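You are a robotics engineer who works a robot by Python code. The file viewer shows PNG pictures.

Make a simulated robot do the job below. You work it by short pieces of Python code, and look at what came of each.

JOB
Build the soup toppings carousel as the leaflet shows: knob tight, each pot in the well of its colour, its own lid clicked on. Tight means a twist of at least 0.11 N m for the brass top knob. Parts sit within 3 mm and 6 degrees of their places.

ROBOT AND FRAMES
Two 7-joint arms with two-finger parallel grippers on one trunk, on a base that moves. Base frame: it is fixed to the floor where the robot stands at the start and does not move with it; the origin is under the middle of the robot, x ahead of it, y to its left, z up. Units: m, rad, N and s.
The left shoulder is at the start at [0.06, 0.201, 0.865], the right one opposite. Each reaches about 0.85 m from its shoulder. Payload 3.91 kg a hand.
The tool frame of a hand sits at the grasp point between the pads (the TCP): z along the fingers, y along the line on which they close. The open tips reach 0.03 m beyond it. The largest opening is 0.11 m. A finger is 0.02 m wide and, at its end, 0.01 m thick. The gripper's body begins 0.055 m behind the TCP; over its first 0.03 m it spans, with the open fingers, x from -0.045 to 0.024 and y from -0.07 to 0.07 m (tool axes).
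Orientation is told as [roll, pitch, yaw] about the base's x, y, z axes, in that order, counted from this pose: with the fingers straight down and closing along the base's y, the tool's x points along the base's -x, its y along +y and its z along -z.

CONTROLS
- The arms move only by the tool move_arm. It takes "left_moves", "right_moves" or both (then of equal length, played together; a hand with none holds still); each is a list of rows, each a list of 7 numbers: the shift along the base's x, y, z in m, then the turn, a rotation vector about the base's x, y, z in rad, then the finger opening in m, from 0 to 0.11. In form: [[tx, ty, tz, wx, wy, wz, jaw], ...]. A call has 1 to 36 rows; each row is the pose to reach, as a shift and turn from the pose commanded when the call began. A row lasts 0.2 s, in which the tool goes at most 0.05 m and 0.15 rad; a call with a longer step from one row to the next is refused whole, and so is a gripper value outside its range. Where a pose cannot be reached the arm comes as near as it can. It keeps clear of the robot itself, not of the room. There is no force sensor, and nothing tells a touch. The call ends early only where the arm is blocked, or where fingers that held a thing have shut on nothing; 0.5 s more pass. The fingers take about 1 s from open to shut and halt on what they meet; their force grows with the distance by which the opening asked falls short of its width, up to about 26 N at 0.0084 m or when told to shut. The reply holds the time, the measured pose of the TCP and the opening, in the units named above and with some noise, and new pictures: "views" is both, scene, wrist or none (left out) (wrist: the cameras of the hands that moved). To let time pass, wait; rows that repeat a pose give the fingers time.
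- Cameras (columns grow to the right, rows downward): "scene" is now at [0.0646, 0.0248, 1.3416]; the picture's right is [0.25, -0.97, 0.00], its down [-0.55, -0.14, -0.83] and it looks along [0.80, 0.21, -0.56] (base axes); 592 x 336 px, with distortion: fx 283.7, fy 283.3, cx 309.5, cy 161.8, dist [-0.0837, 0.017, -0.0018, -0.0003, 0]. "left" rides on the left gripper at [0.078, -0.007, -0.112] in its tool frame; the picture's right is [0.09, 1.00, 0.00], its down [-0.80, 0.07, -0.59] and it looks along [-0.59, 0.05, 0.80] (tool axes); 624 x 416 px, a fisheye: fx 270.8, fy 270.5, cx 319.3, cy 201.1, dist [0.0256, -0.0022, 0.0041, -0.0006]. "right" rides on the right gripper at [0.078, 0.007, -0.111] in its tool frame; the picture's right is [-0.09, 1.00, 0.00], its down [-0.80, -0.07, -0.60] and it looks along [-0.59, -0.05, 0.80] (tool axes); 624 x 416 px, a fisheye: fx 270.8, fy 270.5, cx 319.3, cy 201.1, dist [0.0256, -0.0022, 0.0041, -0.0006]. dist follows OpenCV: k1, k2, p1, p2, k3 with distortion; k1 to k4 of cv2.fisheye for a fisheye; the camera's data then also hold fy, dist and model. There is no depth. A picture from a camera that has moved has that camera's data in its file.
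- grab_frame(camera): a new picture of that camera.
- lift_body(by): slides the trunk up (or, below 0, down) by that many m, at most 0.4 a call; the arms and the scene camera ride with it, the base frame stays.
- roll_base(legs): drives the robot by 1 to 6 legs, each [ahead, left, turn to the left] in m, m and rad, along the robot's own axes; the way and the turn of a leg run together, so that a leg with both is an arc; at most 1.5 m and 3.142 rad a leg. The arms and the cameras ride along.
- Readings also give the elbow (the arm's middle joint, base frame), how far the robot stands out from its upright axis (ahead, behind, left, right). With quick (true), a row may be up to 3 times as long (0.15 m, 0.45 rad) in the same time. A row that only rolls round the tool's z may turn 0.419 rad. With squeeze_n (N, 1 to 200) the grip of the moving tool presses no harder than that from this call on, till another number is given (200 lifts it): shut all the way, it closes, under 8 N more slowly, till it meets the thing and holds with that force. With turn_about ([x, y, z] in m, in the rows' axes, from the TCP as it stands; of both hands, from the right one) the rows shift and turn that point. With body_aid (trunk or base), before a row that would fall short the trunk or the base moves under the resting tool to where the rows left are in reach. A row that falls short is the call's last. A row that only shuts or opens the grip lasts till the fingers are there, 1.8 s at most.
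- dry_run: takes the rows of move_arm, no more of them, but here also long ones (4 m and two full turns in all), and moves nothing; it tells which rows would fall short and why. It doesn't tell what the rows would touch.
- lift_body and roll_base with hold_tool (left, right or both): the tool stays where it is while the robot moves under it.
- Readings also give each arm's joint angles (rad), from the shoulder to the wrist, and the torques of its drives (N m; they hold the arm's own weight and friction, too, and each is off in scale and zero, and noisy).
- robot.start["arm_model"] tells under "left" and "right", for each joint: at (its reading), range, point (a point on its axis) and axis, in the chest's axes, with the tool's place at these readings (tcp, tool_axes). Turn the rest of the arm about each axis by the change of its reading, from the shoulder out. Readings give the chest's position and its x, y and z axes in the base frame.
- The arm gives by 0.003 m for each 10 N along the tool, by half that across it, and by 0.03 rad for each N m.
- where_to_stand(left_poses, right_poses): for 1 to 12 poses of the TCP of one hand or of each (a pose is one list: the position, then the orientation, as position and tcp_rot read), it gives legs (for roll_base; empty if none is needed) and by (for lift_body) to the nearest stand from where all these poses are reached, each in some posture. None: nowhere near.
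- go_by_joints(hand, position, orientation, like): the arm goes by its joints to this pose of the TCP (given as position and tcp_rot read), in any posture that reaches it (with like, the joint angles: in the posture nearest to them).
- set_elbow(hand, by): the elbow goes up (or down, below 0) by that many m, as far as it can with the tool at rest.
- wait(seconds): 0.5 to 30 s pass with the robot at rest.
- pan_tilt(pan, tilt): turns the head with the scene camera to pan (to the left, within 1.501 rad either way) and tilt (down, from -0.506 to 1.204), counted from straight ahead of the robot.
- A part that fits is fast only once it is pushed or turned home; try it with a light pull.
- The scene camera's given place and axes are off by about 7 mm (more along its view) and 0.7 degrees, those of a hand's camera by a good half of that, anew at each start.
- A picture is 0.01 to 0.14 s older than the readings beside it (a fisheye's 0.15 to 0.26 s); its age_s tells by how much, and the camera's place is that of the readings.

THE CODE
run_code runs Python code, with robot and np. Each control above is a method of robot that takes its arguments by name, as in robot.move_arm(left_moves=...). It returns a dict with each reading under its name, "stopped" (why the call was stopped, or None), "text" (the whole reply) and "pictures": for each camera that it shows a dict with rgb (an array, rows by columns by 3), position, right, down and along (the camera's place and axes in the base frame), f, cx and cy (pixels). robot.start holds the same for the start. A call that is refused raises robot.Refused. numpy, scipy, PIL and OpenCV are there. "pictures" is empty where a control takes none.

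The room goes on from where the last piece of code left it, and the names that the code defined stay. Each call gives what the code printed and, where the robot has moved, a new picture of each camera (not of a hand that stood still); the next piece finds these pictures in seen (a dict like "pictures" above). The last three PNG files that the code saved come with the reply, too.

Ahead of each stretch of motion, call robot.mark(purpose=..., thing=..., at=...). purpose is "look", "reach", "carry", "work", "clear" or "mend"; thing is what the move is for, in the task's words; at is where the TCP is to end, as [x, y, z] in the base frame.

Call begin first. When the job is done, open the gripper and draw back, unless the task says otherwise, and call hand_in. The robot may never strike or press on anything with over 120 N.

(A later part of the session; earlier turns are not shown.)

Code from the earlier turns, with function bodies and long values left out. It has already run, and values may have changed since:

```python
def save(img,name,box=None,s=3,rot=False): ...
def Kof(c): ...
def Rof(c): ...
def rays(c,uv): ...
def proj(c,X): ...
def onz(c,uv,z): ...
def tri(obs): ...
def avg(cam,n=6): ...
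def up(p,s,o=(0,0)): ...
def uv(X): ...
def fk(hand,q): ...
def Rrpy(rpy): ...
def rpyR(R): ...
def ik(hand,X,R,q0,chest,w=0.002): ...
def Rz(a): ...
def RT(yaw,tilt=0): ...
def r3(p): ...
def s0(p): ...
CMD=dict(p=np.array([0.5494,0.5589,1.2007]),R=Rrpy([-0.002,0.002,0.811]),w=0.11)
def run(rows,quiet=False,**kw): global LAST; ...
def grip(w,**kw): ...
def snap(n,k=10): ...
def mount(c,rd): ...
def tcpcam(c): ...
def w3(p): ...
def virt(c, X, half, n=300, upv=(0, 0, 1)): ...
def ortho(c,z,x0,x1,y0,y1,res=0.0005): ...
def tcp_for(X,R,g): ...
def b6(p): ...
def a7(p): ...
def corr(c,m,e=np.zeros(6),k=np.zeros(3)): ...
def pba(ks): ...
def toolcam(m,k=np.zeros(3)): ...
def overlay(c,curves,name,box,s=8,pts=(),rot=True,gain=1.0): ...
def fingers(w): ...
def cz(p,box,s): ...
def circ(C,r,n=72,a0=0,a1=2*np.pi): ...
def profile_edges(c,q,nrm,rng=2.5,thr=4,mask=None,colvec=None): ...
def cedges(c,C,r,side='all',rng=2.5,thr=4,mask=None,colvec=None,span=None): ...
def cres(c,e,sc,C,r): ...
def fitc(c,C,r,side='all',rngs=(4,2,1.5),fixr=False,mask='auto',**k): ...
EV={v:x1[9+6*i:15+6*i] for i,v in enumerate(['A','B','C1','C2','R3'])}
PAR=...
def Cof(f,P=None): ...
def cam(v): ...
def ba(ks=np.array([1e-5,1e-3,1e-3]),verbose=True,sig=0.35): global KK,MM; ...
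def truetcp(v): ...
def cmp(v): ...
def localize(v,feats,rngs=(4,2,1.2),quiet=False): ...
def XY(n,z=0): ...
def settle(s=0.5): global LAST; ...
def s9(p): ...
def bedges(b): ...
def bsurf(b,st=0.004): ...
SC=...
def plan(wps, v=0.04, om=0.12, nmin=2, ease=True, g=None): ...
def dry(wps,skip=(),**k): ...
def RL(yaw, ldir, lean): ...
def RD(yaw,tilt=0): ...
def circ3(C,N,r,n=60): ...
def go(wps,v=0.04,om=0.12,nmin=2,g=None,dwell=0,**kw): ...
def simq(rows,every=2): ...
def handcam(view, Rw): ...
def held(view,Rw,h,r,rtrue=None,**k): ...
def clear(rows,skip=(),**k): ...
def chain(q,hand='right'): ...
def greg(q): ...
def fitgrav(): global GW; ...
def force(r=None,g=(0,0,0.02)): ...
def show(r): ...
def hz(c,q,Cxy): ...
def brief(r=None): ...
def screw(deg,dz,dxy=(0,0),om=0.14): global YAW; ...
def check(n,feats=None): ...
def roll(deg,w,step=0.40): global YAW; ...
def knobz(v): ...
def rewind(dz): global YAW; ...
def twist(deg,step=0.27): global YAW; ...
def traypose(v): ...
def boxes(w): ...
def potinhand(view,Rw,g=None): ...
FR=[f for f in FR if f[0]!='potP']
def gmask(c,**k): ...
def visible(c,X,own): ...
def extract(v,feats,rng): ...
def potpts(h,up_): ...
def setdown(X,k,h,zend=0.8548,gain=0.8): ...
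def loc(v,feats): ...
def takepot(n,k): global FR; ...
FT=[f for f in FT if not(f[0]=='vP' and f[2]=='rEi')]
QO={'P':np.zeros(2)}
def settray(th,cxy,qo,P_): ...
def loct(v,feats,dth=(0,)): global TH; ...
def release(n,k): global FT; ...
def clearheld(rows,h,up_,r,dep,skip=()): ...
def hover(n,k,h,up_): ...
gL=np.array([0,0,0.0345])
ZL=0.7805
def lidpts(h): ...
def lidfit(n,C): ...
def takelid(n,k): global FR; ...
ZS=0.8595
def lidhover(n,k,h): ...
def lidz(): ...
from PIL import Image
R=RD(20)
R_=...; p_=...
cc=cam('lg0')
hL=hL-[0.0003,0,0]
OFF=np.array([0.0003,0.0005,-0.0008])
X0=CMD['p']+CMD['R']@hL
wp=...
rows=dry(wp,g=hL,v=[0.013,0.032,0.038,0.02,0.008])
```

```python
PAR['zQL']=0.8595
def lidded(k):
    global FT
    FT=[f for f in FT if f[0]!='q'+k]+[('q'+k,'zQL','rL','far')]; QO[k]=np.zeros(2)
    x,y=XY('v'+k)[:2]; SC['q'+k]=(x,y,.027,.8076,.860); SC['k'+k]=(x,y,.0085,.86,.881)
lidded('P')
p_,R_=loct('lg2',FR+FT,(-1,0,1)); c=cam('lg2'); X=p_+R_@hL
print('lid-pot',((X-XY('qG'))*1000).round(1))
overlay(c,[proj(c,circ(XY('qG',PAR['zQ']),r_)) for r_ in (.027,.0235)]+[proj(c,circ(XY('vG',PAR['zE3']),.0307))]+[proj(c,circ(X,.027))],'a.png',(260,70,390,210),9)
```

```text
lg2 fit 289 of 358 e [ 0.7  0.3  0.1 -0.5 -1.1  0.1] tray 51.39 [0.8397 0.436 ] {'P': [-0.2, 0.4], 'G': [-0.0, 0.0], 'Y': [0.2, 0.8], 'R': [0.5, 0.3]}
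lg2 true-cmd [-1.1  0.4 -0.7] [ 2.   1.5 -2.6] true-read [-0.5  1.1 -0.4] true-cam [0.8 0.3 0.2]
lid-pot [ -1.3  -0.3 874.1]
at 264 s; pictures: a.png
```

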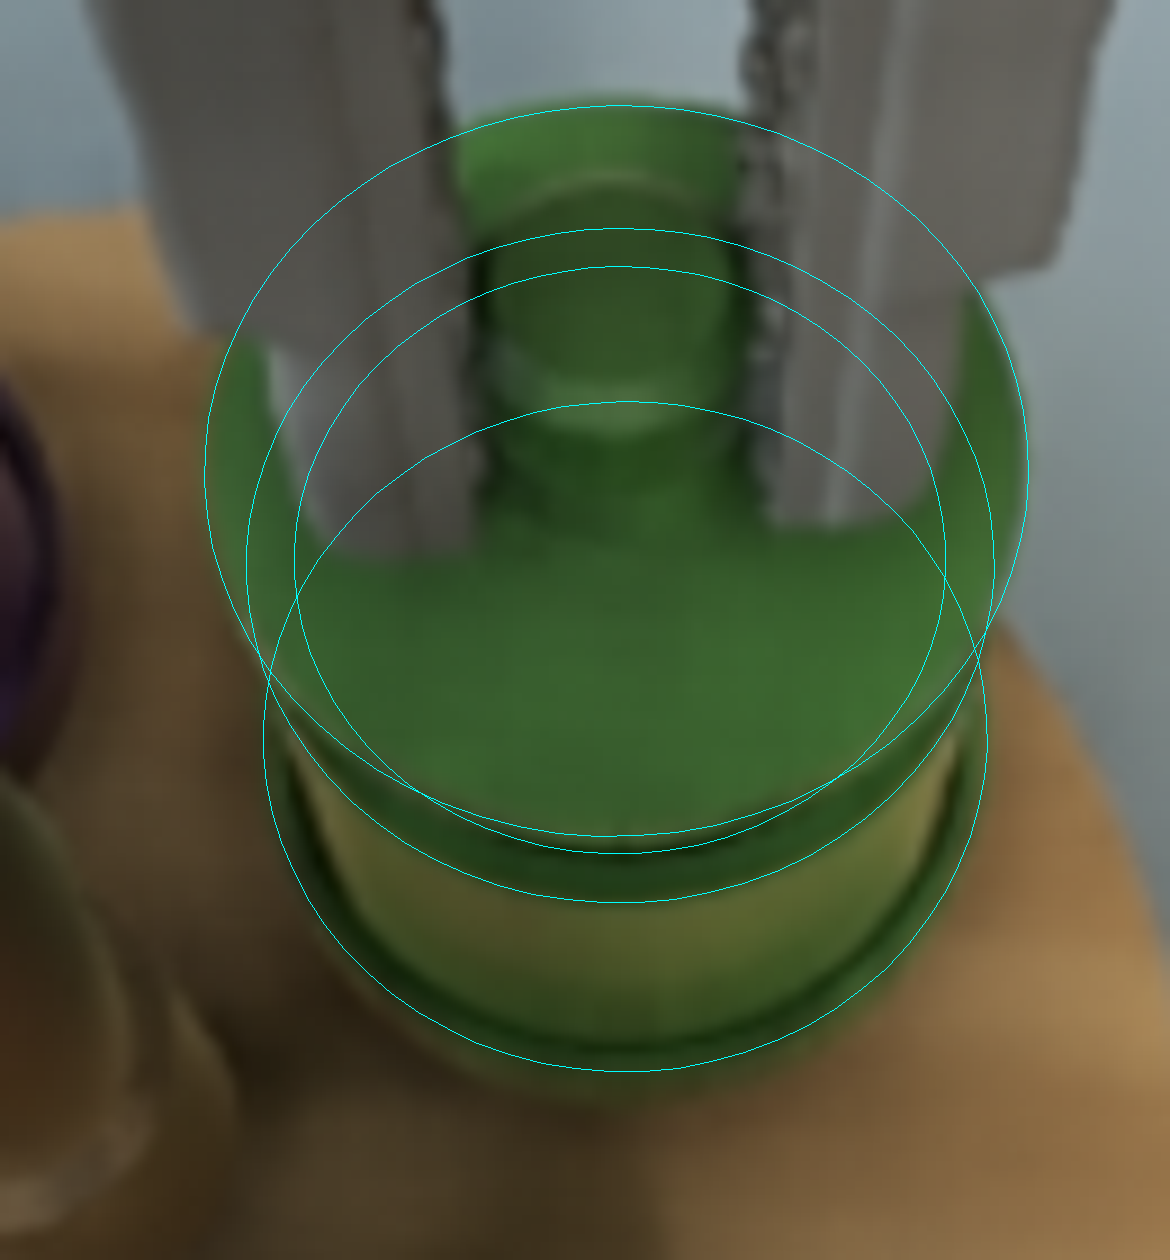

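```python
def presslid(name,d,zp=0.887):
    xy=CMD['p'][:2]+d
    go([(np.r_[xy,0.903],None,None),(np.r_[xy,0.8945],None,None)],v=[0.004,0.003],quiet=True); brief()
    if force()[2]>9: print('early contact'); return
    robot.mark(purpose='work',thing=name,at=[float(xy[0]),float(xy[1]),zp])
    go([(np.r_[xy,zp],None,None)],v=[0.0026],quiet=True); brief()
presslid('green lid',np.array([0.0012,0.0003]))
c0=snap('pg0'); save(c0['rgb'],'a.png',(230,50,420,220),5)
```

```text
t 265.7 cmd z 0.8945 read-cmd [-0.9  0.5  0.1] rot err [ 2.  2. -3.] F [-0.2 -0.3  2.3] q7 -0.082 tq7 0.0 w 0.0164
t 266.9 cmd z 0.887 read-cmd [-1.  -1.1  7.2] rot err [ 8.  2. -0.] F [-0.8 -0.7 16.4] q7 -0.086 tq7 0.05 w 0.0164
at 267 s; pictures: scene, right, a.png
```

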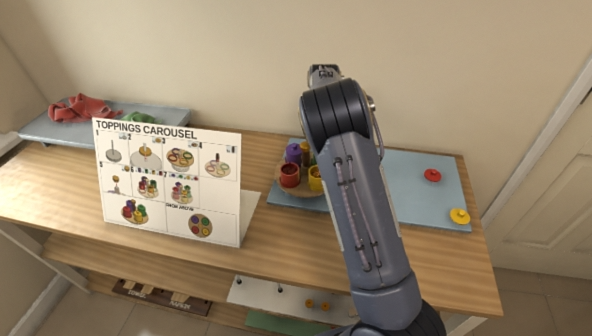

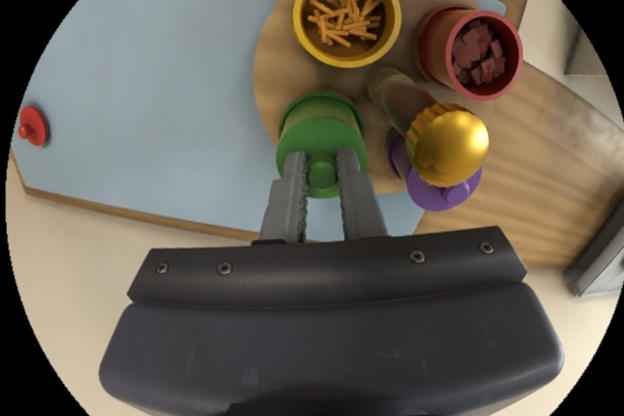

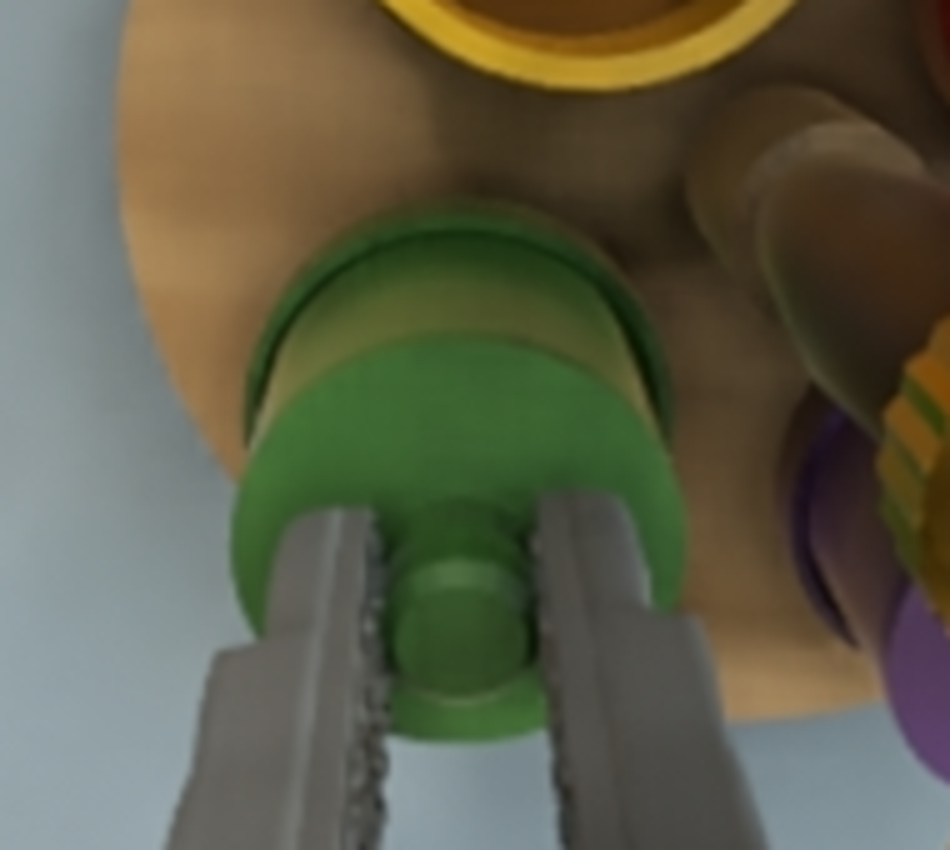

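```python
def pull(name,n,c0,z=0.900):
    p=CMD['p'].copy(); robot.mark(purpose='work',thing=name,at=[float(p[0]),float(p[1]),z])
    go([(np.r_[p[:2],z],None,None)],v=[0.005],quiet=True); brief()
    c1=snap(n); box=(268,80,378,190)
    im=np.hstack([c['rgb'][box[1]:box[3],box[0]:box[2]] for c in (c0,c1)]).astype(float)
    im=np.clip((im/255)**0.7*255,0,255).astype(np.uint8)
    Image.fromarray(im).resize((im.shape[1]*7,im.shape[0]*7),Image.BICUBIC).save('a.png')
pull('green lid','pg1',c0)
```

```text
t 268.2 cmd z 0.9 read-cmd [-0.7 -1.2 -1.6] rot err [ 5.  3. -2.] F [-0.3  1.  -1.2] q7 -0.08 tq7 -0.01 w 0.0164
at 268 s; pictures: scene, right, a.png
```

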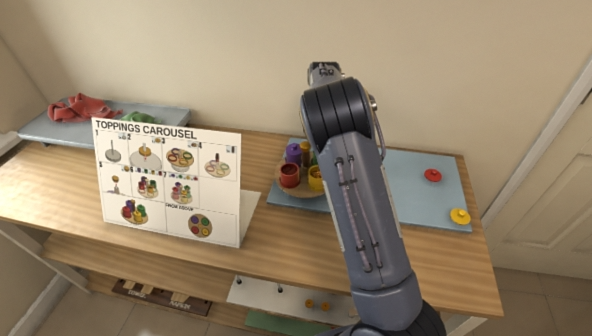

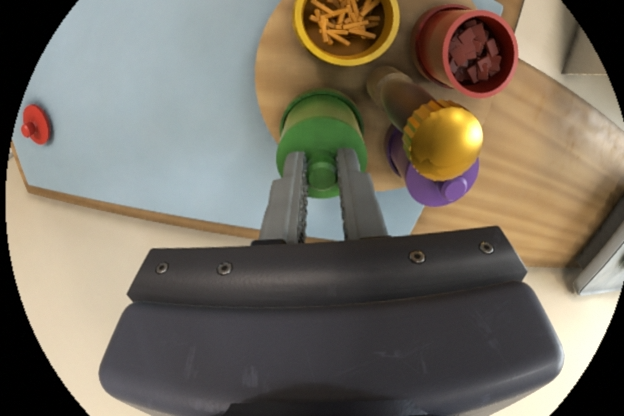

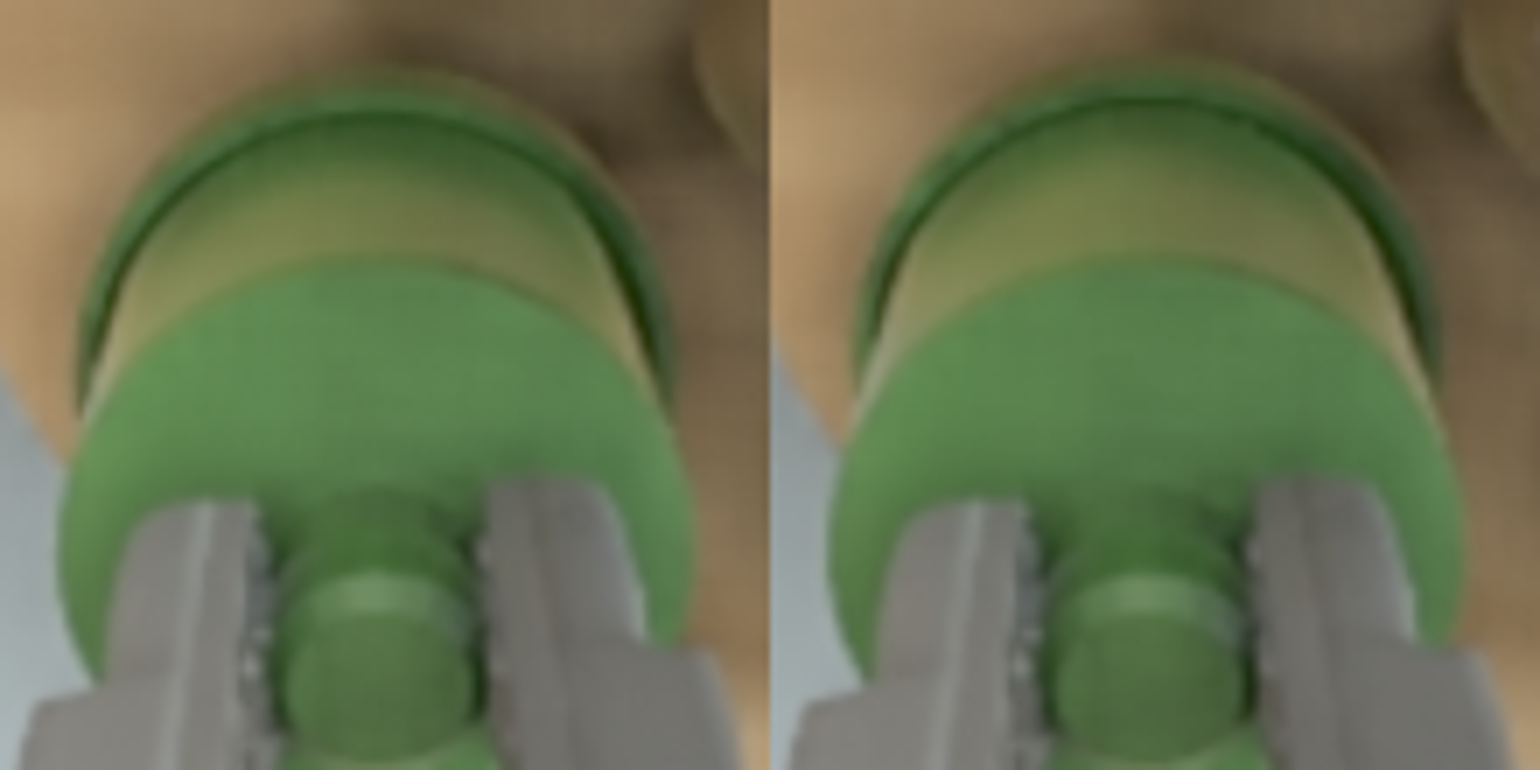

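```python
def release(name,k,w=0.03):
    p=CMD['p'].copy()
    robot.mark(purpose='work',thing=name,at=[float(p[0]),float(p[1]),0.8936])
    go([(np.r_[p[:2],0.8936],None,None)],v=[0.0035],quiet=True); brief()
    robot.mark(purpose='clear',thing=name,at=[float(p[0]),float(p[1]),0.93])
    grip(w,quiet=True); brief(); lidded(k)
release('green lid','G')
R=RD(12); OFF=np.array([-0.0004,0.0007,-0.0005]); X0=CMD['p']+CMD['R']@gL
wp=[(np.r_[X0[:2],0.888]+[0.001,-0.001,0],RD(20),0.03),(np.array([0.897,0.35,0.895]),RD(19),0.034),(np.array([0.938,0.13,0.86]),R,0.034),(XY('lidR',0.825)+[-0.002,0.015,0],R,0.034),(XY('lidR',0.803)-OFF,R,0.034),(XY('lidR',ZL)-OFF,R,0.03)]
rows=dry(wp,g=gL,v=[0.015,0.028,0.038,0.03,0.016,0.008])
```

```text
t 269.0 cmd z 0.8936 read-cmd [-1.  -1.   0.1] rot err [ 6.  2. -2.] F [-0.5  0.7  2.1] q7 -0.082 tq7 0.03 w 0.0164
t 270.0 cmd z 0.8936 read-cmd [-1.1  0.2 -0.1] rot err [ 4.  3. -2.] F [-0.1 -0.3  1.1] q7 -0.082 tq7 -0.03 w 0.0298
19 rows: every row is in reach
clearance mm: {'knob': (12.5, 'f+u', 0.5), 'sleeve': (15.6, 'f+u', 0.5), 'qG': (6.3, 'f+', 0.5), 'kG': (5.1, 'f+', 2.0), 'lkR': (6.4, 'f+', 19.0), 'lidR': (3.0, 'f+', 19.0), 'mat': (13.5, 'f+', 19.0)}
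at 270 s; pictures: scene, right
```

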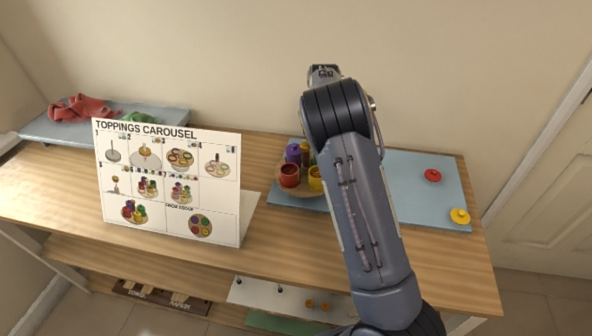

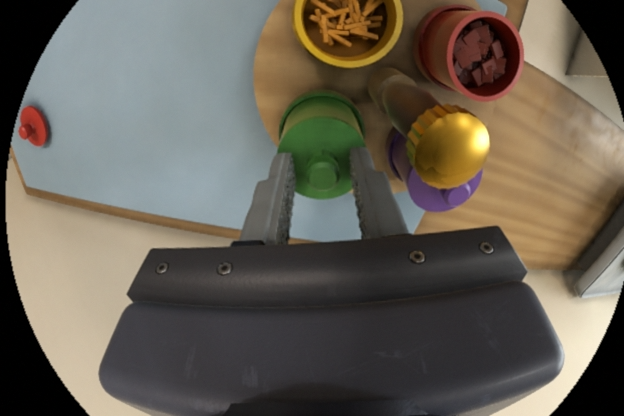

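```python
wp[0]=(np.r_[X0[:2],0.893],RD(20),0.03); wp[1]=(np.array([0.897,0.35,0.90]),RD(19),0.034)
rows=dry(wp,g=gL,v=[0.013,0.028,0.038,0.03,0.016,0.008])
def arrive(name,k,n):
    robot.mark(purpose='reach',thing=name,at=list(map(float,tcp_for(XY('lid'+k,ZL),R,gL))))
    run(rows,quiet=True); brief()
    c=snap(n); EV[n]=np.zeros(6); p_,R_=truetcp(n)
    cc=cam(n); overlay(cc,[proj(cc,circ(p_+R_@gL,.027))],'a.png',(230,90,420,250),5)
arrive('red lid','R','lr0')
```

```text
20 rows: every row is in reach
clearance mm: {'knob': (12.4, 'f+u', 0.5), 'sleeve': (15.6, 'f+u', 0.5), 'qG': (5.9, 'f+', 0.5), 'kG': (5.4, 'f+', 0.5), 'lkR': (6.4, 'f+', 20.0), 'lidR': (3.0, 'f+', 20.0), 'mat': (13.5, 'f+', 20.0)}
t 274.8 cmd z 0.8155 read-cmd [ 0.2 -0.3 -0.1] rot err [ 4.  4. -1.] F [-0.   0.3 -0.1] q7 -0.654 tq7 0.03 w 0.0306
at 275 s; pictures: scene, right, a.png
```

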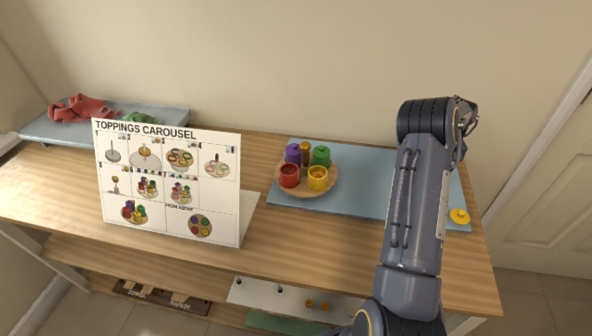

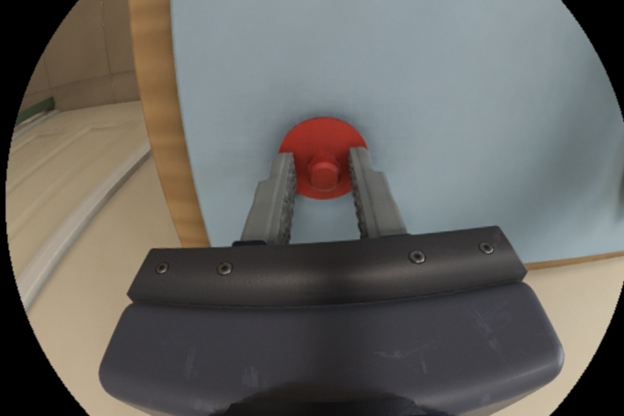

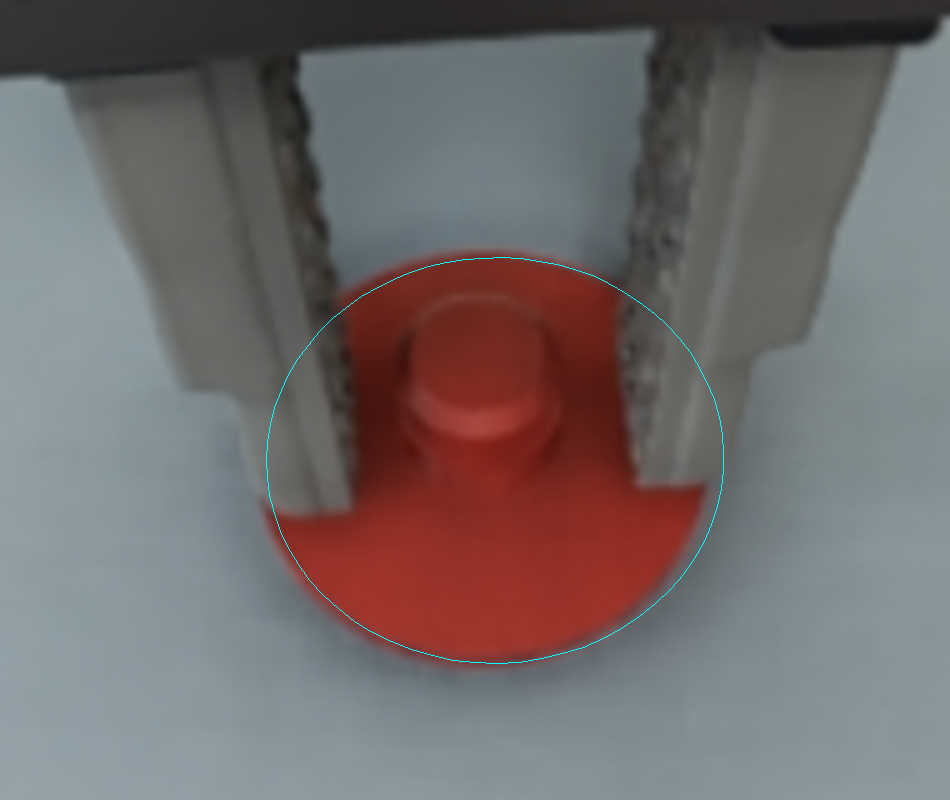

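```python
hL=takelid('lr1','R'); hL=hL-[0.0003,0,0]; print(hL)
OFF=np.array([-0.0005,0.0005,-0.0008]); X0=CMD['p']+CMD['R']@hL
wp=[(X0+[-0.002,0.003,0.025],R,None),(np.array([0.90,0.13,0.855]),R,None),(np.array([0.80,0.33,0.89]),R,None),(np.array([0.782,0.42,0.89]),R,None),(XY('qR',0.884)+[-0.003,-0.008,0],R,None),(XY('qR',0.874)-OFF,R,None)]
rows=dry(wp,g=hL,v=[0.013,0.032,0.04,0.032,0.018,0.008]); clearheld(rows,hL,np.array([0,0,-1.]),.027,.009,())
```

```text
t 276.0 cmd z 0.8155 read-cmd [ 0.3 -0.5  0.3] rot err [ 4.  6. -1.] F [-0.1  0.3  1. ] q7 -0.653 tq7 -0.01 w 0.0167
no landmarks
by size [-0.0005  0.0004  0.0351] by height [-0.0006  0.0004  0.0353] 0.4566074381578682
[-0.0008  0.0004  0.0352]
20 rows: every row is in reach
clearance mm: {'mat': (15.4, 'f+', 0.5), 'knob': (17.5, 'f-u', 20.0), 'sleeve': (22.9, 'f-u', 20.0), 'leaflet': (22.3, 'body', 20.0), 'qR': (23.5, 'f+', 20.0)}
held part clearance mm: {'qY': (23.4, 16.3), 'sleeve': (15.7, 16.3), 'knob': (15.0, 16.0), 'qR': (9.8, 20.0), 'qP': (27.5, 20.0)}
at 276 s; pictures: scene, right, b.png
```

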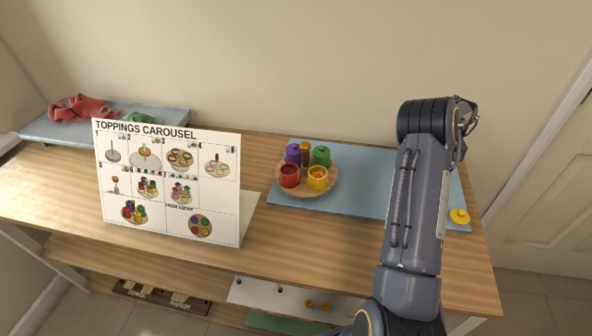

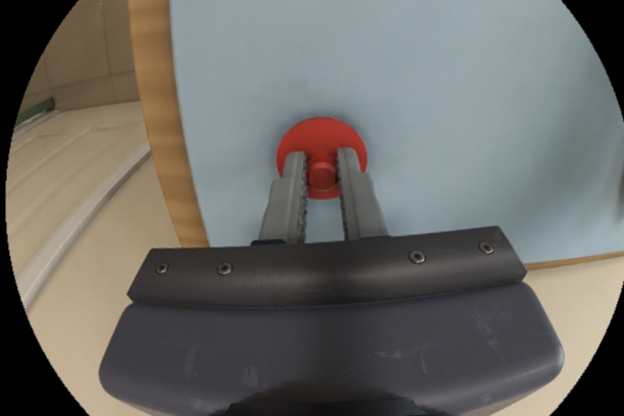

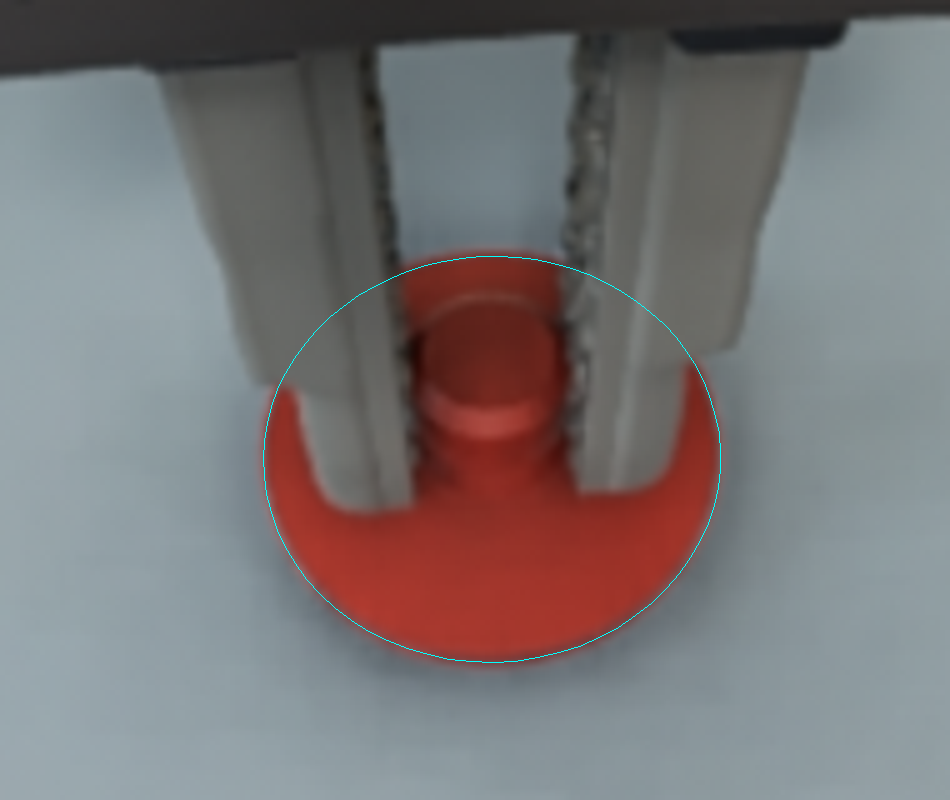

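```python
hL=np.array([-0.0004,0.0004,0.0348]); X0=CMD['p']+CMD['R']@hL; wp[0]=(X0+[-0.002,0.003,0.025],R,None)
rows=dry(wp,g=hL,v=[0.013,0.032,0.04,0.032,0.018,0.008])
robot.mark(purpose='carry',thing='red lid',at=list(map(float,tcp_for(XY('qR',ZS),R,hL))))
run(rows,quiet=True); brief()
def hov(n,k):
    X=lidhover(n,k,hL); c=cam(n)
    overlay(c,[proj(c,circ(XY('q'+k,PAR['zQ']),r_)) for r_ in (.027,.0235)]+[proj(c,circ(XY('v'+k,PAR['zE3']),.0307))]+[proj(c,circ(X,.027))],'b.png',(260,70,390,210),8); return X
X=hov('lr2','R')
```

```text
20 rows: every row is in reach
clearance mm: {'mat': (15.4, 'f+', 0.5), 'sleeve': (22.5, 'f-u', 20.0), 'knob': (17.1, 'f-u', 20.0), 'leaflet': (22.4, 'body', 20.0), 'qR': (23.1, 'f+', 20.0)}
t 280.9 cmd z 0.9096 read-cmd [-0.5 -1.1 -0.6] rot err [ 3.  2. -1.] F [-0.3  0.   0.2] q7 0.253 tq7 -0.03 w 0.0167
lr2 fit 186 of 229 e [ 0.6  0.3 -0.4  0.6  0.2  0.1] tray 51.38 [0.8396 0.436 ] {'P': [-0.0, 0.0], 'G': [0.0, -0.0], 'Y': [0.2, 0.4], 'R': [0.0, 0.0]}
lr2 true-cmd [-0.5  0.7  0.6] [ 4.2  0.5 -2.4] true-read [-0.   1.9  1.2] true-cam [ 0.6  0.4 -0.4]
lid-pot [  0.6   0.8 875.4]
at 281 s; pictures: scene, right, a.png, b.png
```

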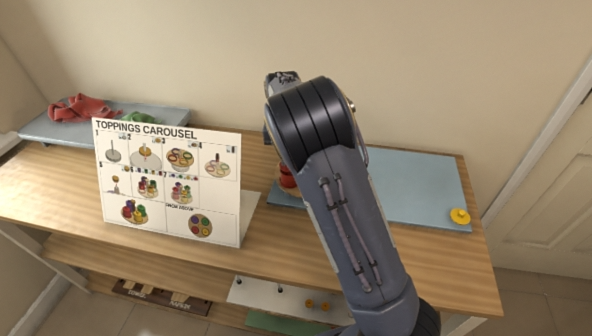

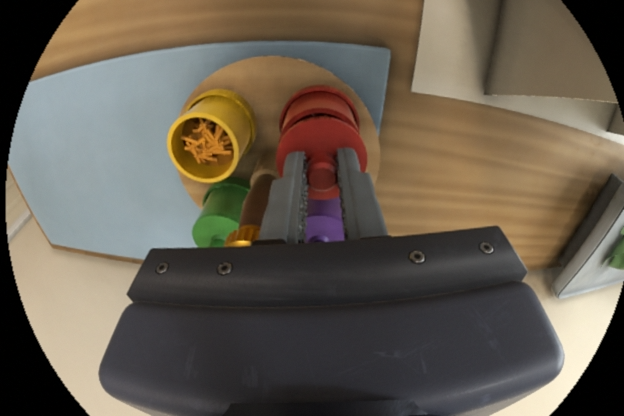

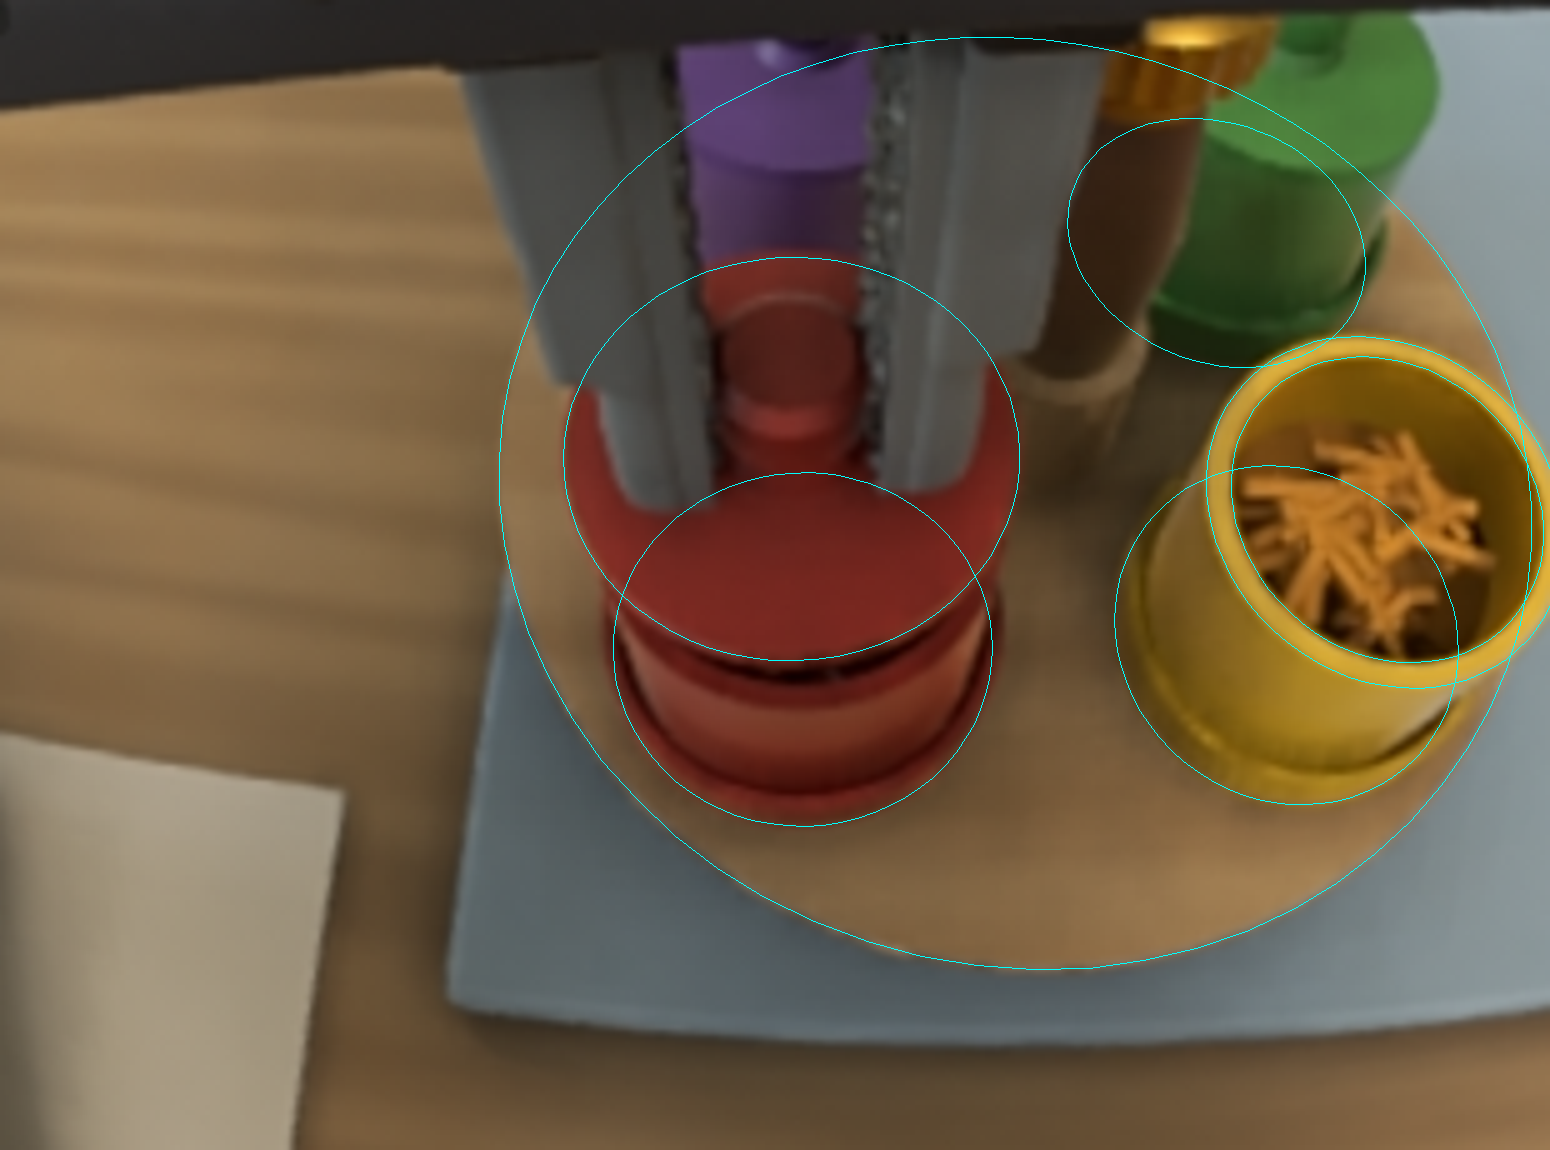

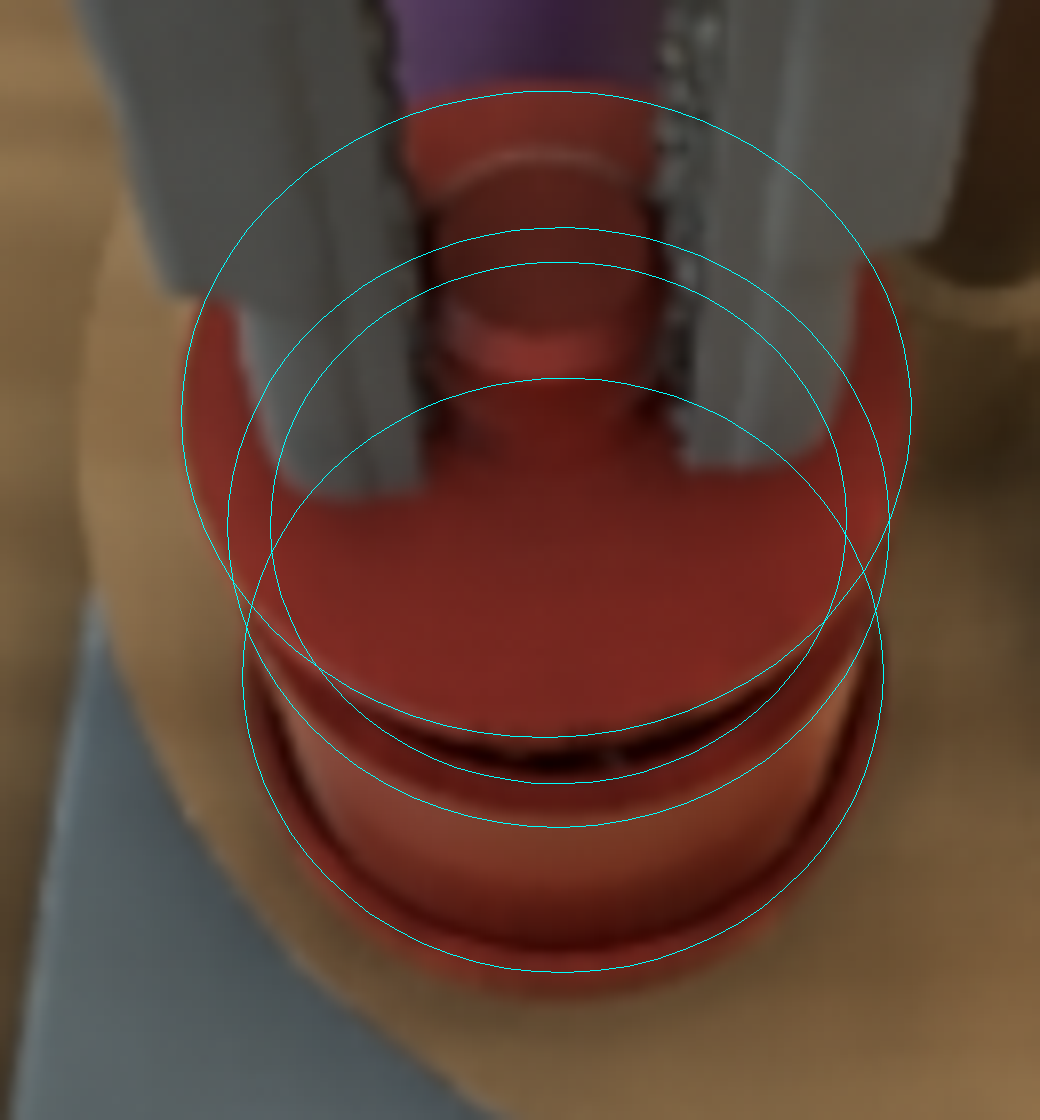

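```python
presslid('red lid',np.array([0.0001,-0.0011]),zp=0.8865)
c0=snap('pr0'); save(c0['rgb'],'a.png',(230,50,420,220),5)
```

```text
t 282.6 cmd z 0.8945 read-cmd [-0.2 -0.1  1.1] rot err [ 5.  1. -1.] F [-0.8  0.3  3.9] q7 0.244 tq7 0.04 w 0.0167
t 283.9 cmd z 0.8865 read-cmd [-1.   0.4  7. ] rot err [ 1.  0. -1.] F [-4.3  0.6 17.7] q7 0.246 tq7 0.03 w 0.0167
at 284 s; pictures: scene, right, a.png
```

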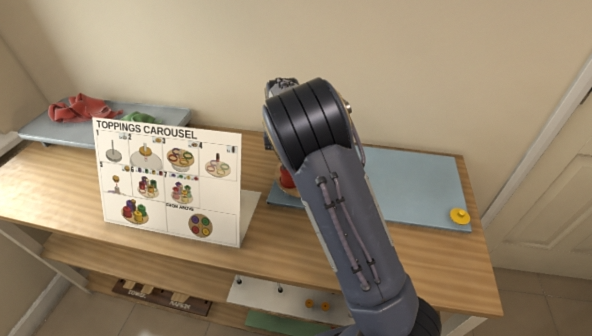

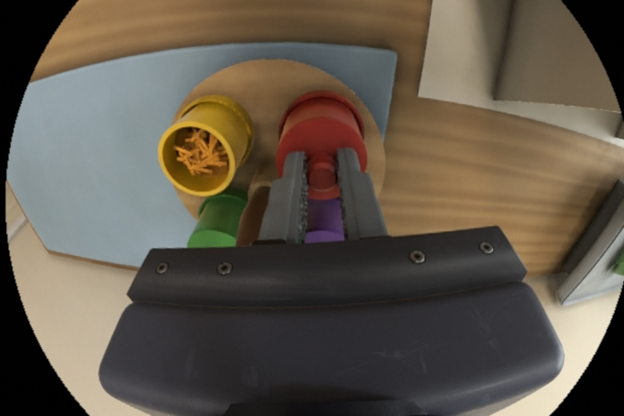

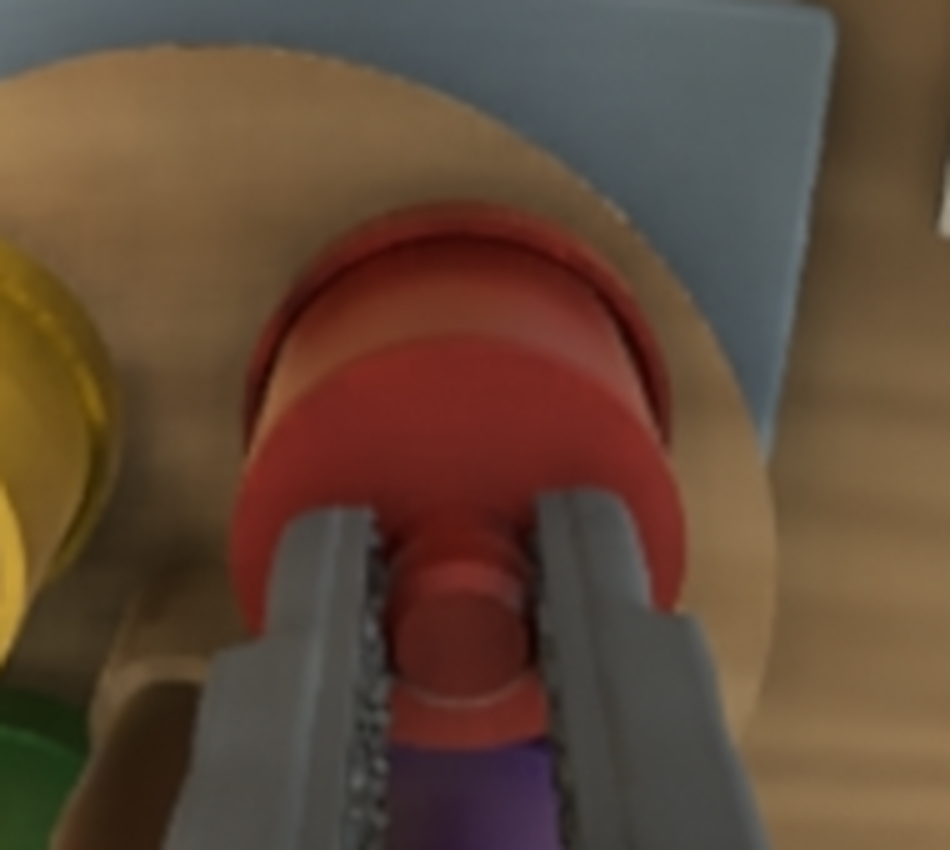

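```python
pull('red lid','pr1',c0)
```

```text
t 285.3 cmd z 0.9 read-cmd [-1.1 -0.8 -1.1] rot err [ 3.  8. -1.] F [-1.9  0.7 -1. ] q7 0.248 tq7 0.03 w 0.0167
at 285 s; pictures: scene, right, a.png
```

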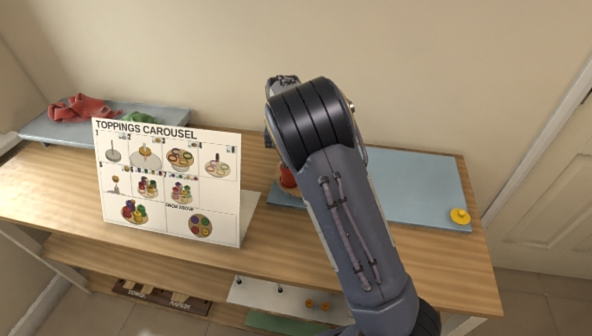

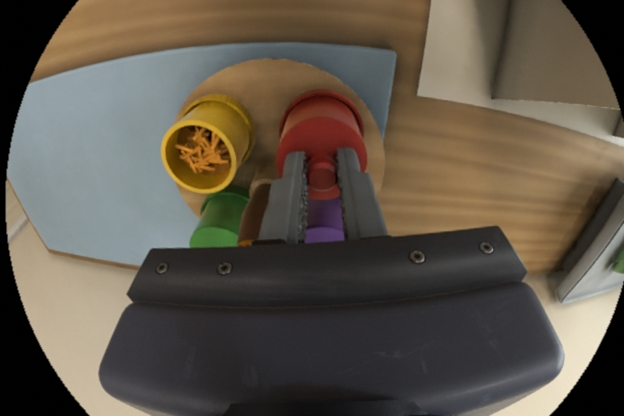

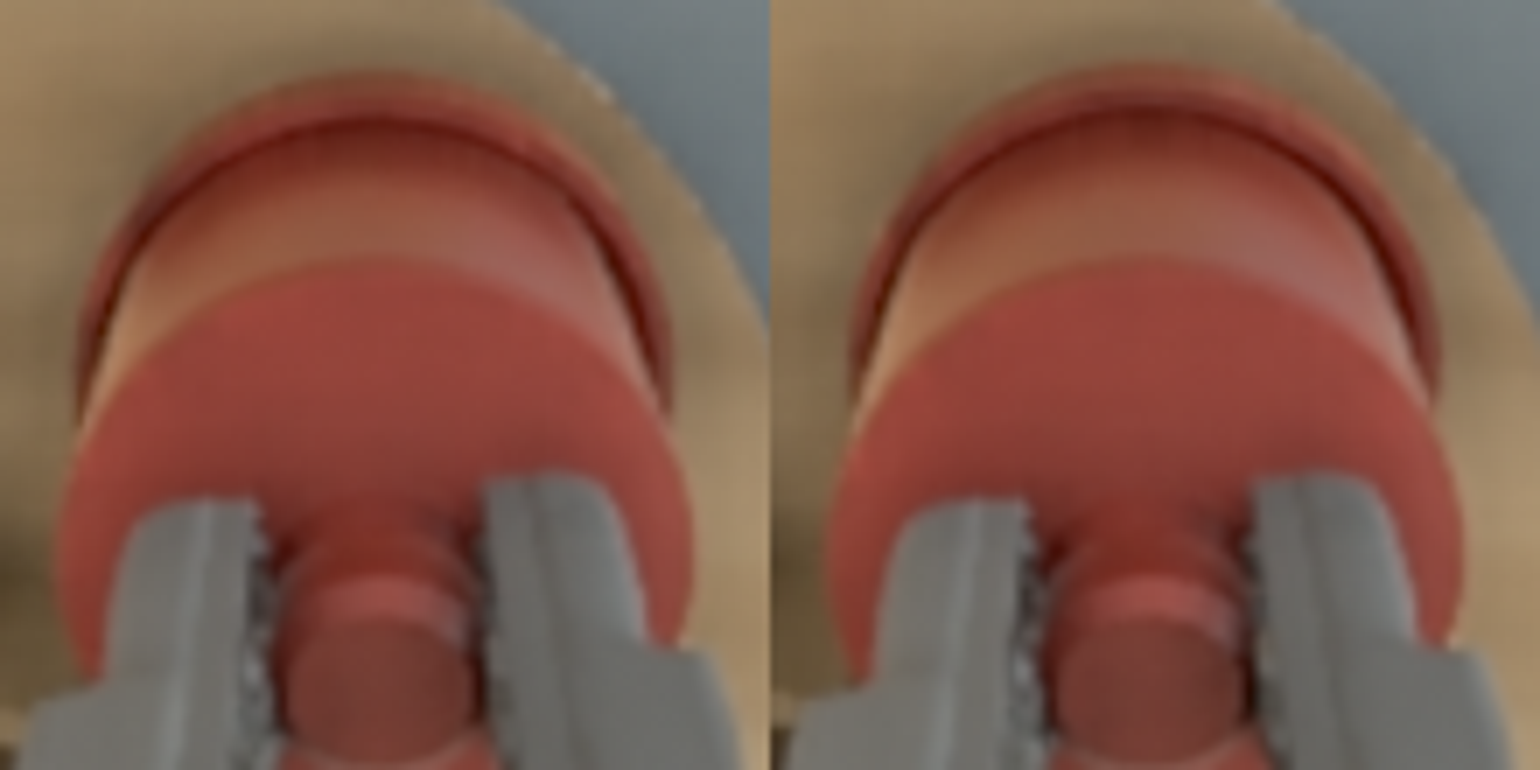

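```python
release('red lid','R')
R=RD(22); OFF=np.array([-0.0004,0.0003,-0.0005]); X0=CMD['p']+CMD['R']@gL
wp=[(np.r_[X0[:2],0.895],RD(12),0.03),(np.array([0.78,0.43,0.905]),RD(14),0.03),(np.array([0.78,0.33,0.90]),RD(17),0.034),(np.array([0.80,0.07,0.86]),R,0.034),(XY('lidY',0.825)+[0,0.015,0],R,0.034),(XY('lidY',0.803)-OFF,R,0.034),(XY('lidY',ZL)-OFF,R,0.03)]
rows=dry(wp,g=gL,v=[0.013,0.025,0.038,0.04,0.03,0.016,0.008])
```

```text
t 285.9 cmd z 0.8936 read-cmd [ 0.2 -1.1  0.9] rot err [ 3.  8. -1.] F [-2.2  0.8  0.4] q7 0.246 tq7 -0.03 w 0.0167
t 287.1 cmd z 0.8936 read-cmd [-0.1 -1.   0.3] rot err [ 6. -2. -3.] F [ 0.2 -0.   0.2] q7 0.248 tq7 -0.05 w 0.0296
23 rows: every row is in reach
clearance mm: {'leaflet': (23.5, 'body', 0.5), 'knob': (13.3, 'f-u', 0.5), 'qR': (5.9, 'f+', 0.5), 'kR': (4.7, 'f+', 0.5), 'sleeve': (17.1, 'f-u', 0.5), 'qY': (29.1, 'f-', 0.5), 'lkY': (6.9, 'f+', 23.0), 'lidY': (3.0, 'f+', 23.0), 'mat': (13.5, 'f+', 23.0)}
at 287 s; pictures: scene, right
```

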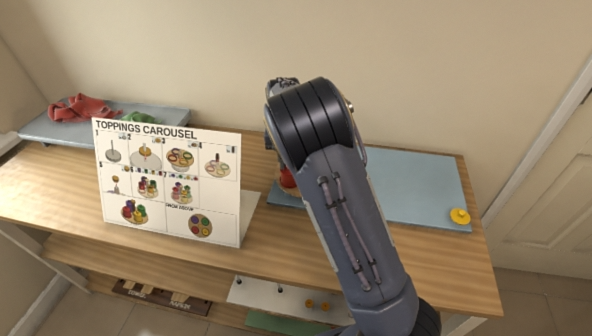

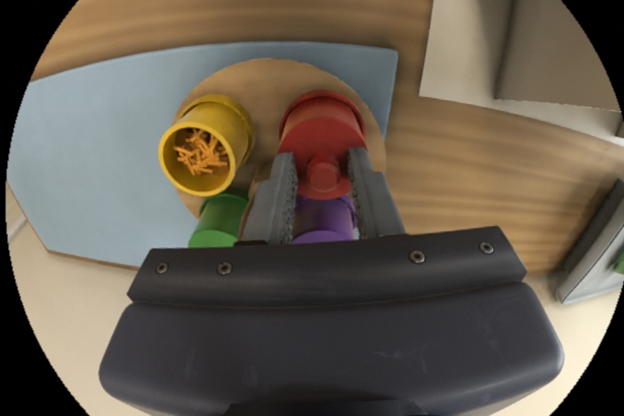

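```python
arrive('yellow lid','Y','ly0')
```

```text
t 292.3 cmd z 0.8155 read-cmd [-0.6 -0.8 -1.5] rot err [2. 1. 3.] F [ 0.1 -0.  -0.3] q7 -1.121 tq7 -0.01 w 0.0306
at 292 s; pictures: scene, right, a.png
```

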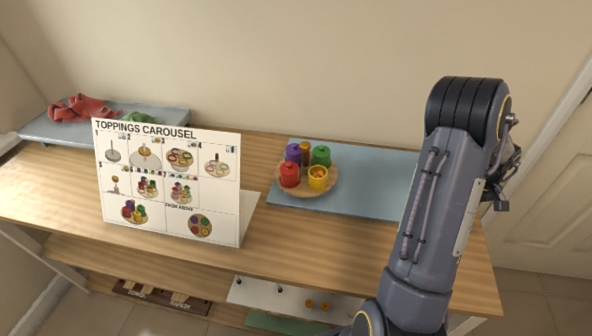

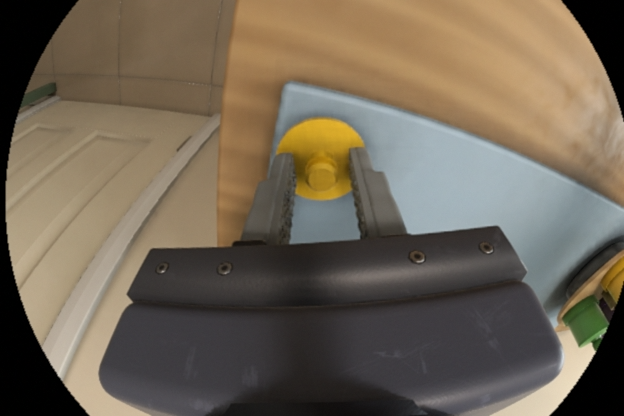

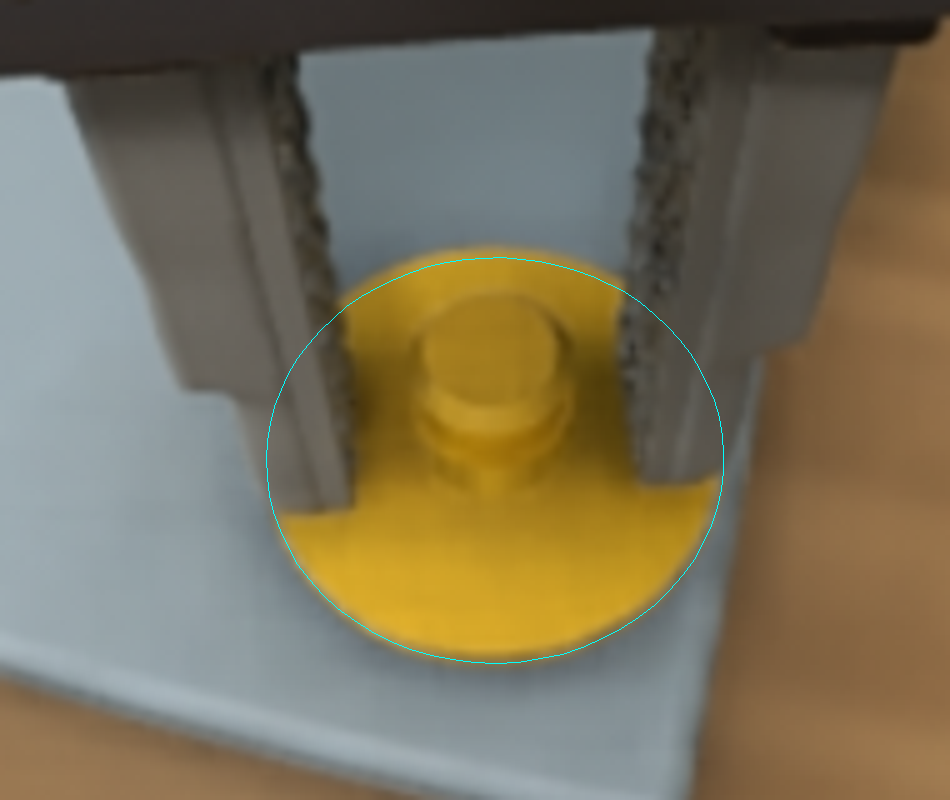

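```python
hL=takelid('ly1','Y'); hL=hL-[0.0003,0,0]; print(hL)
def planY():
    OFF=np.array([-0.0007,0.0007,-0.0005]); X0=CMD['p']+CMD['R']@hL
    wp=[(X0+[0,0.003,0.025],R,None),(np.array([0.803,0.10,0.865]),R,None),(XY('qY',0.89)+[-0.003,-0.04,0],R,None),(XY('qY',0.884)+[0,-0.008,0],R,None),(XY('qY',0.874)-OFF,R,None)]
    rows=dry(wp,g=hL,v=[0.013,0.032,0.038,0.02,0.008]); clearheld(rows,hL,np.array([0,0,-1.]),.027,.009,()); return rows
rows=planY()
```

```text
t 293.5 cmd z 0.8155 read-cmd [-1.1 -0.6 -0.3] rot err [1. 3. 3.] F [ 0.2 -0.2  1. ] q7 -1.119 tq7 -0.01 w 0.017
ly1 fit 44 of 57 e [-0.2 -0.2 -0.5 -1.6  1.5  0. ]
ly1 true-cmd [-1.2 -0.2 -0.6] [-0.5  3.6  3.2] true-read [-0.2  0.4 -0.3] true-cam [-0.4 -0.4 -0.7]
by size [-0.0003  0.0004  0.0346] by height [-0.0001  0.0004  0.0344] 0.22532597282639127
[-0.0005  0.0004  0.0345]
18 rows: every row is in reach
clearance mm: {'mat': (15.5, 'f+', 0.5), 'knob': (24.9, 'f+u', 18.0), 'qY': (22.5, 'f+', 18.0), 'sleeve': (29.5, 'f+u', 18.0)}
held part clearance mm: {'qY': (9.5, 18.0), 'knob': (23.9, 16.0), 'sleeve': (18.4, 18.0), 'qG': (27.7, 18.0), 'qR': (28.9, 18.0)}
at 294 s; pictures: scene, right, b.png
```

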